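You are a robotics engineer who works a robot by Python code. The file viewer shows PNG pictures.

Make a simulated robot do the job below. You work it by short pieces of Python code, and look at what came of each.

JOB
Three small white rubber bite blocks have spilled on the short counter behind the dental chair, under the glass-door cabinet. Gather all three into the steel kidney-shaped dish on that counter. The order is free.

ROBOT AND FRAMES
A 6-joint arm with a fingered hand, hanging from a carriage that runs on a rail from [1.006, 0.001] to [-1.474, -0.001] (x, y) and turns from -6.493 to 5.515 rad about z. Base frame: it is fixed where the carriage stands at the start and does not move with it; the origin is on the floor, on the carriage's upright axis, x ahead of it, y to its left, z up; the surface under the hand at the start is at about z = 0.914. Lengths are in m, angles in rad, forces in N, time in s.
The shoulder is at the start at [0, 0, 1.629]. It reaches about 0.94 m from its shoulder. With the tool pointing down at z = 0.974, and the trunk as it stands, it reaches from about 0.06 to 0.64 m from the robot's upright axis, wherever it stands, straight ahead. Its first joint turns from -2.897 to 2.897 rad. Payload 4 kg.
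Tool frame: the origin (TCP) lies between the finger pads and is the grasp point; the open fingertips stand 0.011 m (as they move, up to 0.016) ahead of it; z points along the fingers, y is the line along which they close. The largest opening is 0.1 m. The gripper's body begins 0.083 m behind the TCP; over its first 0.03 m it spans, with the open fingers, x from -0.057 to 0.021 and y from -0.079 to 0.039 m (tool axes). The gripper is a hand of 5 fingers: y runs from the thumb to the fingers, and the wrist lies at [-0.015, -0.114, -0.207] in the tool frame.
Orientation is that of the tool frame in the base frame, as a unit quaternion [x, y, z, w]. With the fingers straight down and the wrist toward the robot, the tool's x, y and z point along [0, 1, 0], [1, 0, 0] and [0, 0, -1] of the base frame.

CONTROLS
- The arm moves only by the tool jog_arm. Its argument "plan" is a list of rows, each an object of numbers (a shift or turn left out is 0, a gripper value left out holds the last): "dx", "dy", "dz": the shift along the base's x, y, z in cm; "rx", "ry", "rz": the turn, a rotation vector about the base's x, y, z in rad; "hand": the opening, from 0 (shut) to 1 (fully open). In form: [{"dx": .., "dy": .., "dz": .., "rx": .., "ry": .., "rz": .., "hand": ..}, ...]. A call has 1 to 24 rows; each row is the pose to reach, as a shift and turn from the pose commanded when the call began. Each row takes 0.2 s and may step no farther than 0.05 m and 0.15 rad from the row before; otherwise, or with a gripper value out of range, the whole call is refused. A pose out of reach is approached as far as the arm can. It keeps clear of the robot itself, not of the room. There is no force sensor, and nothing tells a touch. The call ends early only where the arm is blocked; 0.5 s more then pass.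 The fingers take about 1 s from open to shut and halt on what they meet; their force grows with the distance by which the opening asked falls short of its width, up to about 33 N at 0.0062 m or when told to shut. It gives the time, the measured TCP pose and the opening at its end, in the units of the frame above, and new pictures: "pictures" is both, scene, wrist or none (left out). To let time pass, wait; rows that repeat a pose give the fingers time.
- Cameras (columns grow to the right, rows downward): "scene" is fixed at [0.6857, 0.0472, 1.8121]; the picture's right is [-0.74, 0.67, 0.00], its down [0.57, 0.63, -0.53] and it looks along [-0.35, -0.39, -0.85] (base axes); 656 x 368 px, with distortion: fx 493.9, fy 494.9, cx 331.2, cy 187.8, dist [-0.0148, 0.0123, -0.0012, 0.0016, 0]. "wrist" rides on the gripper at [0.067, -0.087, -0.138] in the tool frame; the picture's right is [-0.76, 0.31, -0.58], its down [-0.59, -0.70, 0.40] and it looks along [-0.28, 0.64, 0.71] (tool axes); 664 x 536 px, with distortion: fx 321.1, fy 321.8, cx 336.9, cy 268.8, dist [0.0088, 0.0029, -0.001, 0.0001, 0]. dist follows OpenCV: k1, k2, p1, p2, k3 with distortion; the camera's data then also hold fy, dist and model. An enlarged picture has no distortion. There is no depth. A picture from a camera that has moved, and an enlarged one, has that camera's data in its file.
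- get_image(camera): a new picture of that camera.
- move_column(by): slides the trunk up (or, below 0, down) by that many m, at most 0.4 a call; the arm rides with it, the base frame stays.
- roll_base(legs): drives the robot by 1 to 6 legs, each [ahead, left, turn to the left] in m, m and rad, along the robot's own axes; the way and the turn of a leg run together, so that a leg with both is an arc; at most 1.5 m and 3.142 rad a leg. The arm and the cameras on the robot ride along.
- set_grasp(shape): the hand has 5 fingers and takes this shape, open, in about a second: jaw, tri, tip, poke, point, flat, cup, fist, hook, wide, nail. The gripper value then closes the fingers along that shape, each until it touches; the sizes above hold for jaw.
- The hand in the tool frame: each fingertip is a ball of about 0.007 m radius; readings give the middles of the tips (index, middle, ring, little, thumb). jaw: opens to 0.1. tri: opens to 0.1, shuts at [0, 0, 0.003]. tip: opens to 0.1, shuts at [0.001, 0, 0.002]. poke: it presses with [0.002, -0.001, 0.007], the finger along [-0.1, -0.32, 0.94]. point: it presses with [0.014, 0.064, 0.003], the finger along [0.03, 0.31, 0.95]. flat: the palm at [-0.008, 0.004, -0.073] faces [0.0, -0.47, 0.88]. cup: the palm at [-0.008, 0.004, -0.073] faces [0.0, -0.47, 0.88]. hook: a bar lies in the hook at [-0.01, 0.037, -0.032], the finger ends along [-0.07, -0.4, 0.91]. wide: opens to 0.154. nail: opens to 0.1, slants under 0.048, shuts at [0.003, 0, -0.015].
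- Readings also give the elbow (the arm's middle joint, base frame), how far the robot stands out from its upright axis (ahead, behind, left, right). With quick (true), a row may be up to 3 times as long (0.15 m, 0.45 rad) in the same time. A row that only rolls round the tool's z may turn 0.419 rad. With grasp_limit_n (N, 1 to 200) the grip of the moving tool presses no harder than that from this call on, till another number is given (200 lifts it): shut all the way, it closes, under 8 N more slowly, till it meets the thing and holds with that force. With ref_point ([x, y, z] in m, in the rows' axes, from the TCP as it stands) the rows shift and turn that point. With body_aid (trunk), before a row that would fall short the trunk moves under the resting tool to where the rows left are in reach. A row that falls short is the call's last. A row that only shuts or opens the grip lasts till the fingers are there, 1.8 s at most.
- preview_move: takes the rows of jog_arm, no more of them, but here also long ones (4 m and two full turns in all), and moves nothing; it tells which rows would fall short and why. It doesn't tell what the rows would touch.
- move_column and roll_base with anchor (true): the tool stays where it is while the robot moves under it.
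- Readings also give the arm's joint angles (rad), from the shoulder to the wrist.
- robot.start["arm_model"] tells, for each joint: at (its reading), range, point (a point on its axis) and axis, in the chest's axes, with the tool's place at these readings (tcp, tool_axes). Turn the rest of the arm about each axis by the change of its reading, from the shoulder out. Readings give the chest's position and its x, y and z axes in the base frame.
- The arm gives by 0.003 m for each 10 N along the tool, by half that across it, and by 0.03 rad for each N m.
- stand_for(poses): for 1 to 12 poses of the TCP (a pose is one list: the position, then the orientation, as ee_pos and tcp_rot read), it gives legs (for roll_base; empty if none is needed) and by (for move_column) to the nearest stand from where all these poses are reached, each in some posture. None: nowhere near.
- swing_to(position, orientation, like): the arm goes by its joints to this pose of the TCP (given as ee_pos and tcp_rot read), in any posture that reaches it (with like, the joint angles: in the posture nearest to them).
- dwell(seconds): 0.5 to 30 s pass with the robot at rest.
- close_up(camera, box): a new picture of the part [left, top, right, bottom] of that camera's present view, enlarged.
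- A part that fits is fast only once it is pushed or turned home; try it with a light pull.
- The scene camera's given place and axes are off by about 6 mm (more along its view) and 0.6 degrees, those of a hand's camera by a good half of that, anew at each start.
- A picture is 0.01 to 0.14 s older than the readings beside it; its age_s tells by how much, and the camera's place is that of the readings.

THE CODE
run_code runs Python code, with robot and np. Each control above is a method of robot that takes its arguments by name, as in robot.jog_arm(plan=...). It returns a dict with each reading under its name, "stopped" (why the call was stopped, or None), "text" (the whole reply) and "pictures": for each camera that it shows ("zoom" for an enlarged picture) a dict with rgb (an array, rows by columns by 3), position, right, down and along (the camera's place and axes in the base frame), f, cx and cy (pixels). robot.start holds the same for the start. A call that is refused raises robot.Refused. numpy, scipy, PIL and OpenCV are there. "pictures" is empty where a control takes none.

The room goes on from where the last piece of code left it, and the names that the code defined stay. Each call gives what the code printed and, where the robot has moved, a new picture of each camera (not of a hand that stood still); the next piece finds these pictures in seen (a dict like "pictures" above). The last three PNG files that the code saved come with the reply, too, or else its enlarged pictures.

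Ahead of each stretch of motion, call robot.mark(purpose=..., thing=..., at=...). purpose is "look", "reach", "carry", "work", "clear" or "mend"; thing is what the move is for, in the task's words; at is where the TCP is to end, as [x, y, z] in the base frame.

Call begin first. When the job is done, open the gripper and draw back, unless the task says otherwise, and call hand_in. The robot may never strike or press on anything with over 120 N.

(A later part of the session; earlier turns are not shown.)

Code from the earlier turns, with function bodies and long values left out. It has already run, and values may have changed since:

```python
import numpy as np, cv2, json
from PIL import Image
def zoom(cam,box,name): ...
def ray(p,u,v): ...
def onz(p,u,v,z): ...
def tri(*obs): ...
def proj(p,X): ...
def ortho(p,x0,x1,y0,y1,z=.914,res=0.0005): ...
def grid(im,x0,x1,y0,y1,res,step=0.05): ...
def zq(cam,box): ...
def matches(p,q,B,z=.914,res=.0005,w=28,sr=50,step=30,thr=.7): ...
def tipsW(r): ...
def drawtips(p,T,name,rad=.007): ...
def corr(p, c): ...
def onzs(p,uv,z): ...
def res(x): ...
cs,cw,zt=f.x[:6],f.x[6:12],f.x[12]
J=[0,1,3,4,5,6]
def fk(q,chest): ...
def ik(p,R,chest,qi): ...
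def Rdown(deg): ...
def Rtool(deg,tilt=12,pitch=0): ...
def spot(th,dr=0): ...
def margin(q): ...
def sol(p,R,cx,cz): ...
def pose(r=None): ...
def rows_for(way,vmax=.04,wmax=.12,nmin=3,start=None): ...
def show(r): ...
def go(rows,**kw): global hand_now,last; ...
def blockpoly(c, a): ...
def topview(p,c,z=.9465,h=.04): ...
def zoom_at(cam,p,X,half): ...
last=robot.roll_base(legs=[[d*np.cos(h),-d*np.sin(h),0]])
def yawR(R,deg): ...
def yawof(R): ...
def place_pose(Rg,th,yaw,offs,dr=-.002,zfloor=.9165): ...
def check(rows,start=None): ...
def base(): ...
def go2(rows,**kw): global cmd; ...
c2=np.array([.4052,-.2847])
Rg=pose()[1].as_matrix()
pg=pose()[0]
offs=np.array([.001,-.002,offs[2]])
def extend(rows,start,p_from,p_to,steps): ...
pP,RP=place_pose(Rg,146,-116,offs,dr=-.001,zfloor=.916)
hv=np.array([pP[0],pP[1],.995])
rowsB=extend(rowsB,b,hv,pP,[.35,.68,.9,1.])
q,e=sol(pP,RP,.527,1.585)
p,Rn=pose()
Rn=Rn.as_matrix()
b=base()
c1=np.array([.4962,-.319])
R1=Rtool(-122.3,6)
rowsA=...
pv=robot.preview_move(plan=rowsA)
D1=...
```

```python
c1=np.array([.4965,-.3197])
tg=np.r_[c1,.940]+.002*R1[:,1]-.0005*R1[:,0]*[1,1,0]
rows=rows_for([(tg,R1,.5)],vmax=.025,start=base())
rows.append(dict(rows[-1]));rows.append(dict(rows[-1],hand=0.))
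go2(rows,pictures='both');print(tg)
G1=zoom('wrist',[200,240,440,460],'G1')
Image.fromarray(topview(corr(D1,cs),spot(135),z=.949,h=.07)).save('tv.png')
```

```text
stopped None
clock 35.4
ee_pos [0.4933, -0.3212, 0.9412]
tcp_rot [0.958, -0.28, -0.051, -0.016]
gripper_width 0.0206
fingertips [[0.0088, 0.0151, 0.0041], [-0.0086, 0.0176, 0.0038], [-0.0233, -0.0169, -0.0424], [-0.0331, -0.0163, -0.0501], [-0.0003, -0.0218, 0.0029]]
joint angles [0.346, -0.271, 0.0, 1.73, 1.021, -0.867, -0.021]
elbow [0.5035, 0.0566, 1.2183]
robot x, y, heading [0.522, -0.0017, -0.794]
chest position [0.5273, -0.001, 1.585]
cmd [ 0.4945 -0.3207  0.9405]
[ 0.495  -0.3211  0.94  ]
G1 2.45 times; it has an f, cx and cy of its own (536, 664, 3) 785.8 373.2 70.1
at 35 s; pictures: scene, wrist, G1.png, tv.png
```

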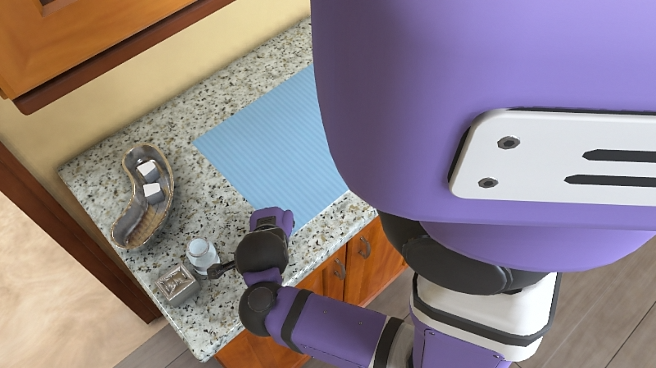

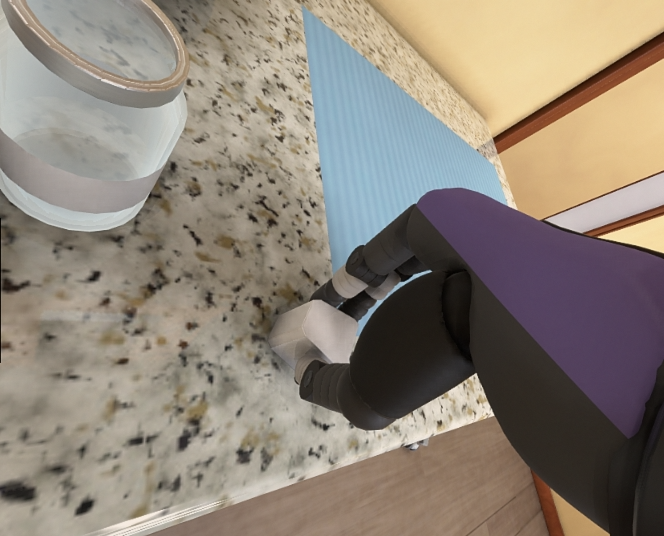

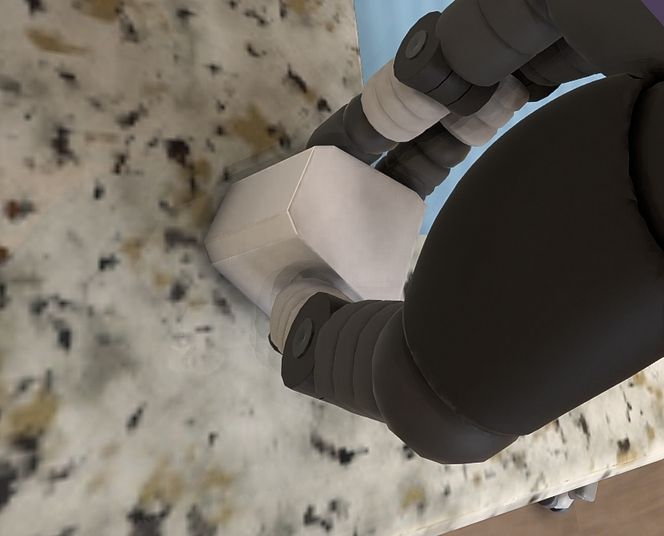

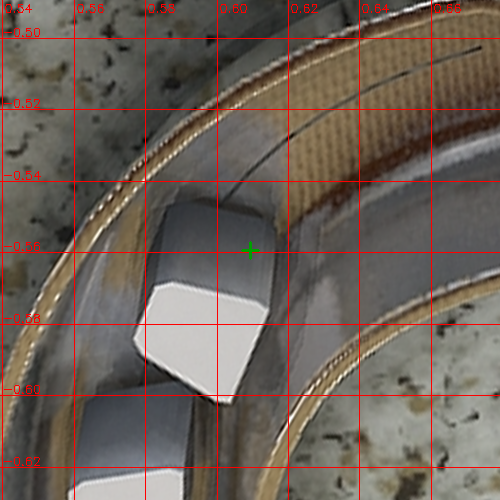

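```python
Rg=pose()[1].as_matrix();pg=pose()[0]
offs=Rg.T@(np.r_[c1,.930]-pg);print(offs)
offs=np.array([.0015,-.002,offs[2]])
for th,yaw in ((117,-139),(117,-136),(118,-137)):
    pP,RP=place_pose(Rg,th,yaw,offs,dr=0,zfloor=.916);q,e=sol(pP,RP,.527,1.585);print(th,yaw,pP,q,e)
pP,RP=place_pose(Rg,117,-137,offs,dr=0,zfloor=.916);b=base();pP=pP+[0,.001,0]
hv=np.array([pP[0],pP[1],.995])
rowsB=rows_for([(pg+[.001,-.008,.04],Rg,0.),([.515,-.39,1.025],yawR(Rg,2),0.),([.59,-.495,1.028],yawR(RP,10),0.),(hv,RP,0.)],start=b)
rowsB=extend(rowsB,b,hv,pP,[.35,.68,.9,1.])
check(rowsB,start=b)
pv=robot.preview_move(plan=rowsB);print(pv['text'])
```

```text
[ 0.0031 -0.003   0.0109]
117 -139 [ 0.6408 -0.5364  0.943 ] [ 1.0303  0.6985  0.      0.3684  0.9849 -0.7567  0.5487] 4.678858179635927e-13
117 -136 [ 0.6408 -0.5365  0.943 ] [ 1.0309  0.6435  0.      0.481   0.9964 -0.768   0.4638] 2.4236191886191196e-11
118 -137 [ 0.6388 -0.5375  0.943 ] [ 1.0353  0.66    0.      0.4479  0.9918 -0.7638  0.4874] 2.813285571710684e-10
[ 0.494 -0.322  0.957] [ 1.12 -0.27  1.79  1.1  -0.9  -0.1 ] 0.0 elb [0.5  0.05 1.22] j5 [ 0.61 -0.17  1.17] w [ 0.56 -0.23  1.16]
[ 0.494 -0.331  0.984] [ 1.12 -0.23  1.85  1.23 -0.94 -0.26] 0.0 elb [0.51 0.04 1.22] j5 [ 0.62 -0.18  1.19] w [ 0.56 -0.24  1.19]
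[ 0.503 -0.359  1.013] [ 1.13 -0.13  1.87  1.36 -0.97 -0.45] 0.0 elb [0.52 0.01 1.21] j5 [ 0.63 -0.22  1.22] w [ 0.57 -0.27  1.22]
[ 0.517 -0.394  1.025] [ 1.14 -0.02  1.81  1.4  -0.99 -0.53] 0.0 elb [ 0.54 -0.03  1.21] j5 [ 0.65 -0.26  1.23] w [ 0.58 -0.3   1.23]
[ 0.536 -0.428  1.027] [ 1.12  0.08  1.69  1.41 -0.98 -0.51] 0.0 elb [ 0.56 -0.06  1.22] j5 [ 0.67 -0.29  1.23] w [ 0.6  -0.33  1.23]
[ 0.56  -0.461  1.028] [ 1.1   0.2   1.53  1.42 -0.96 -0.45] 0.0 elb [ 0.58 -0.1   1.23] j5 [ 0.69 -0.33  1.23] w [ 0.63 -0.37  1.24]
[ 0.586 -0.491  1.028] [ 1.07  0.32  1.36  1.42 -0.94 -0.35] 0.0 elb [ 0.6  -0.14  1.24] j5 [ 0.72 -0.36  1.23] w [ 0.66 -0.4   1.24]
[ 0.612 -0.515  1.019] [ 1.04  0.44  1.13  1.38 -0.92 -0.17] 0.0 elb [ 0.62 -0.17  1.27] j5 [ 0.75 -0.38  1.23] w [ 0.69 -0.43  1.23]
[ 0.631 -0.529  1.003] [ 1.02  0.54  0.9   1.3  -0.89  0.04] 0.0 elb [ 0.64 -0.19  1.29] j5 [ 0.77 -0.4   1.21] w [ 0.72 -0.45  1.21]
[ 0.641 -0.535  0.995] [ 1.01  0.59  0.76  1.25 -0.88  0.17] 0.0 elb [ 0.65 -0.2   1.3 ] j5 [ 0.78 -0.4   1.21] w [ 0.73 -0.46  1.2 ]
[ 0.641 -0.535  0.977] [ 1.02  0.6   0.68  1.17 -0.85  0.27] 0.0 elb [ 0.65 -0.21  1.3 ] j5 [ 0.77 -0.4   1.19] w [ 0.73 -0.46  1.18]
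[ 0.641 -0.535  0.96 ] [ 1.02  0.62  0.59  1.09 -0.82  0.37] 0.0 elb [ 0.66 -0.21  1.3 ] j5 [ 0.77 -0.4   1.18] w [ 0.73 -0.46  1.17]
[ 0.641 -0.535  0.948] [ 1.03  0.64  0.51  1.03 -0.79  0.44] 0.0 elb [ 0.66 -0.22  1.31] j5 [ 0.77 -0.4   1.17] w [ 0.73 -0.46  1.16]
[ 0.641 -0.535  0.943] [ 1.03  0.65  0.47  1.01 -0.77  0.48] 0.0 elb [ 0.66 -0.22  1.31] j5 [ 0.77 -0.4   1.17] w [ 0.73 -0.46  1.15]
every row is in reach
fingertips at the last pose, as now bent (base frame): [[0.636, -0.552, 0.937], [0.621, -0.541, 0.939], [0.64, -0.511, 0.987], [0.633, -0.505, 0.996], [0.657, -0.521, 0.94]]
at 35 s; pictures: scene, wrist
```

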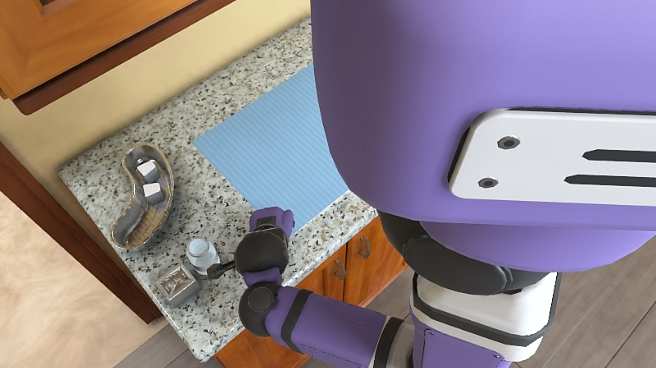

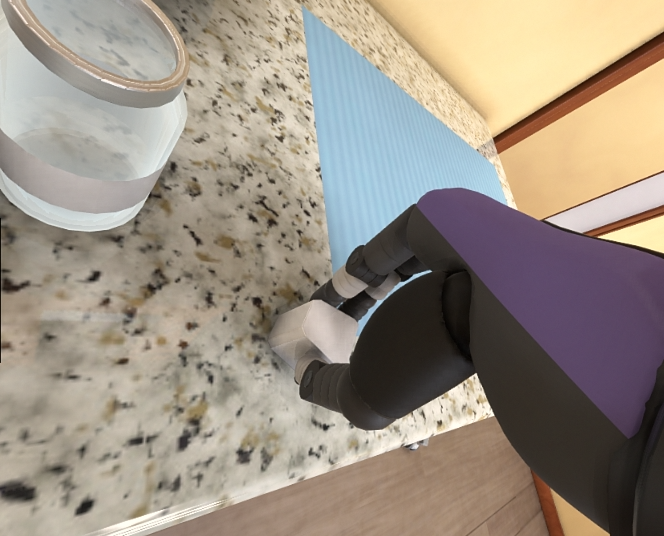

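```python
robot.mark(purpose='carry',thing='bite block',at=[float(v) for v in pP])
go2(rowsB,pictures='both');print(pP)
G1=zoom('wrist',[160,200,440,480],'G1')
```

```text
stopped None
clock 38.7
ee_pos [0.6411, -0.5359, 0.9449]
tcp_rot [0.917, -0.395, -0.047, -0.021]
gripper_width 0.0205
fingertips [[0.0098, 0.0136, 0.0041], [-0.0086, 0.0167, 0.0041], [-0.0235, -0.0204, -0.0533], [-0.0326, -0.0164, -0.0625], [-0.0004, -0.0213, 0.0029]]
joint angles [0.239, 0.639, 0.0, 0.494, 1.005, -0.777, 0.463]
elbow [0.6591, -0.2128, 1.3121]
robot x, y, heading [0.522, -0.0017, -0.794]
chest position [0.5274, -0.001, 1.5851]
cmd [ 0.6414 -0.5352  0.9427]
[ 0.6408 -0.5354  0.943 ]
G1 1.92 times; it has an f, cx and cy of its own (536, 664, 3) 617.7 402.5 131.8
at 39 s; pictures: scene, wrist, G1.png
```

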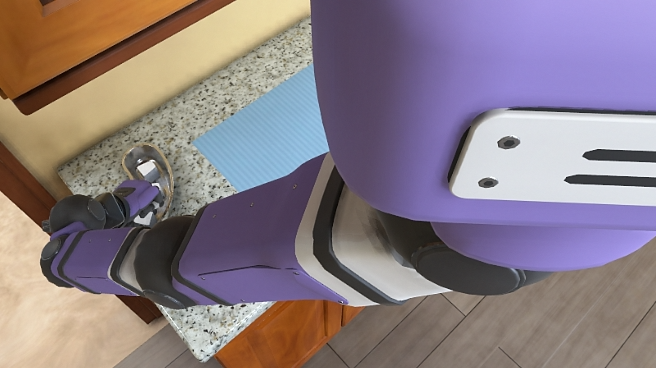

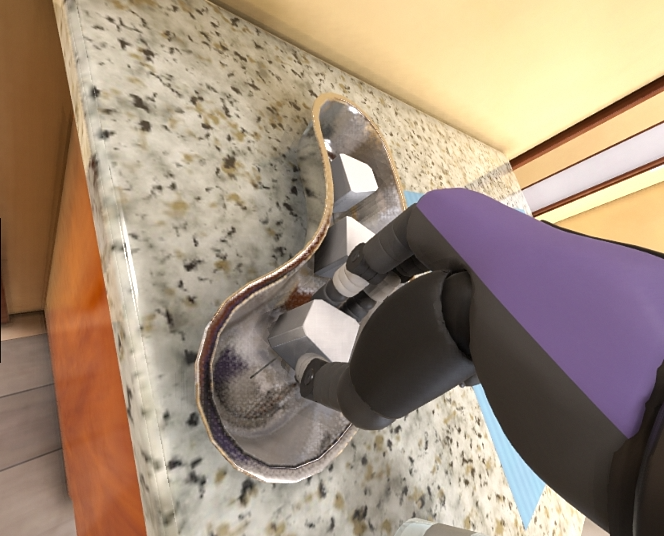

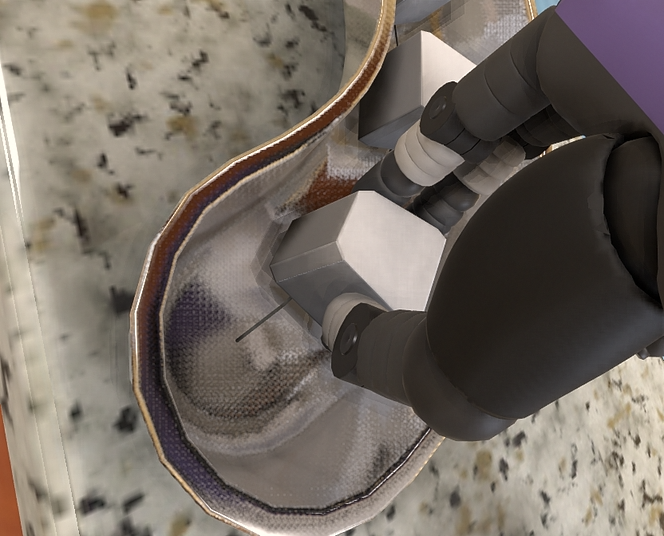

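```python
b=base();hand_now=.37
rowsA=rows_for([(b[0]+[0,0,.055],None,.37),([.595,-.505,1.035],Rtool(-122,5),.6),([.50,-.44,1.07],Rtool(-92,3),1.)],start=b)
check(rowsA,start=b);pv=robot.preview_move(plan=rowsA);print(pv['text'])
if 'every row is in reach' in pv['text']:
    robot.mark(purpose='clear',thing='bite block',at=[.50,-.44,1.07])
    go2([dict(hand=.37)])
    if last['gripper_width']>.03 and not last['stopped']:
        go2(rowsA,pictures='both')
        D1=zoom('scene',[95,135,185,260],'D1')
        D2=zoom('scene',[80,130,260,320],'D2')
```

```text
[ 0.641 -0.536  0.962] [ 1.02  0.61  0.62  1.1  -0.82  0.35] 0.0 elb [ 0.65 -0.21  1.3 ] j5 [ 0.77 -0.4   1.18] w [ 0.73 -0.46  1.17]
[ 0.641 -0.536  0.991] [ 1.01  0.59  0.76  1.23 -0.87  0.18] 0.0 elb [ 0.65 -0.2   1.3 ] j5 [ 0.78 -0.4   1.2 ] w [ 0.73 -0.46  1.2 ]
[ 0.633 -0.53   1.014] [ 1.02  0.53  0.95  1.33 -0.9  -0.02] 0.0 elb [ 0.64 -0.19  1.28] j5 [ 0.77 -0.4   1.22] w [ 0.72 -0.45  1.22]
[ 0.607 -0.513  1.029] [ 1.06  0.38  1.27  1.35 -0.94 -0.27] 0.0 elb [ 0.61 -0.15  1.25] j5 [ 0.73 -0.37  1.24] w [ 0.68 -0.42  1.24]
[ 0.584 -0.498  1.041] [ 1.11  0.27  1.48  1.31 -0.99 -0.43] 0.0 elb [ 0.59 -0.12  1.24] j5 [ 0.7  -0.35  1.24] w [ 0.64 -0.4   1.25]
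[ 0.563 -0.483  1.051] [ 1.17  0.17  1.65  1.21 -1.05 -0.52] 0.0 elb [ 0.57 -0.09  1.23] j5 [ 0.66 -0.32  1.25] w [ 0.61 -0.38  1.26]
[ 0.542 -0.469  1.06 ] [ 1.26  0.08  1.79  1.04 -1.12 -0.55] 0.0 elb [ 0.55 -0.06  1.22] j5 [ 0.62 -0.3   1.26] w [ 0.57 -0.36  1.27]
[ 0.521 -0.455  1.066] [ 1.4  -0.02  1.9   0.7  -1.19 -0.44] 0.0 elb [ 0.53 -0.03  1.21] j5 [ 0.58 -0.28  1.26] w [ 0.54 -0.34  1.27]
[ 0.507 -0.445  1.069] [ 1.54 -0.08  1.96  0.31 -1.23 -0.25] 0.0 elb [ 0.53 -0.01  1.21] j5 [ 0.53 -0.26  1.25] w [ 0.51 -0.33  1.28]
[ 0.5  -0.44  1.07] [ 1.64 -0.09  1.98  0.06 -1.24 -0.12] 0.0 elb [ 0.53 -0.    1.21] j5 [ 0.51 -0.25  1.25] w [ 0.5  -0.33  1.28]
every row is in reach
fingertips at the last pose, as now bent (base frame): [[0.508, -0.455, 1.064], [0.49, -0.457, 1.065], [0.48, -0.42, 1.124], [0.471, -0.422, 1.132], [0.5, -0.419, 1.066]]
stopped None
clock 40.4
ee_pos [0.6401, -0.536, 0.9427]
tcp_rot [0.917, -0.395, -0.047, -0.022]
gripper_width 0.0341
fingertips [[0.0087, 0.025, 0.0033], [-0.008, 0.0251, 0.0044], [-0.0219, -0.0169, -0.0412], [-0.0334, -0.0159, -0.0497], [0.0, -0.0263, 0.0033]]
joint angles [0.241, 0.637, 0.0, 0.494, 1.004, -0.777, 0.464]
elbow [0.6566, -0.216, 1.3085]
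robot x, y, heading [0.522, -0.0017, -0.794]
chest position [0.5273, -0.001, 1.585]
cmd [ 0.6414 -0.5352  0.9427]
stopped None
clock 42.9
ee_pos [0.5011, -0.441, 1.067]
tcp_rot [0.999, -0.018, -0.027, -0.003]
gripper_width 0.0998
fingertips [[0.0095, 0.0557, 0.0004], [-0.0089, 0.0566, 0.0034], [-0.0219, -0.0169, -0.0412], [-0.0329, -0.0168, -0.0493], [-0.0005, -0.0581, 0.0028]]
joint angles [0.833, -0.087, 0.0, 1.965, 0.108, -1.234, -0.148]
elbow [0.5255, -0.0051, 1.2104]
robot x, y, heading [0.5221, -0.0016, -0.794]
chest position [0.5274, -0.001, 1.5851]
cmd [ 0.5002 -0.4396  1.0689]
D1 2.98 times; it has an f, cx and cy of its own (373, 656, 3) 1470.9 899.9 156.9
D2 1.96 times; it has an f, cx and cy of its own (373, 656, 3) 966.5 645.1 112.9
at 43 s; pictures: scene, wrist, D1.png, D2.png
```

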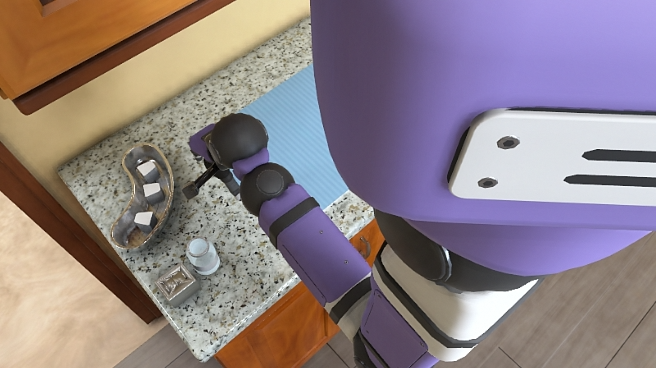

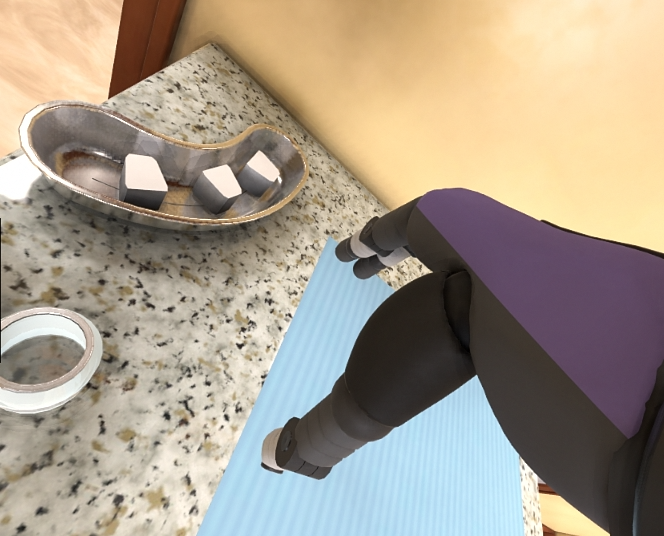

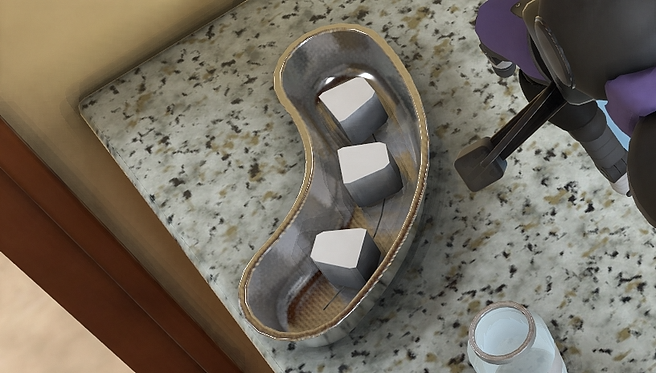

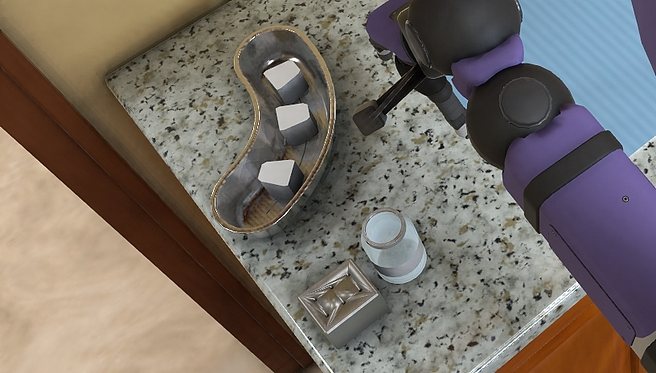

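Request:
hand_in()

```text
Handed in.
```

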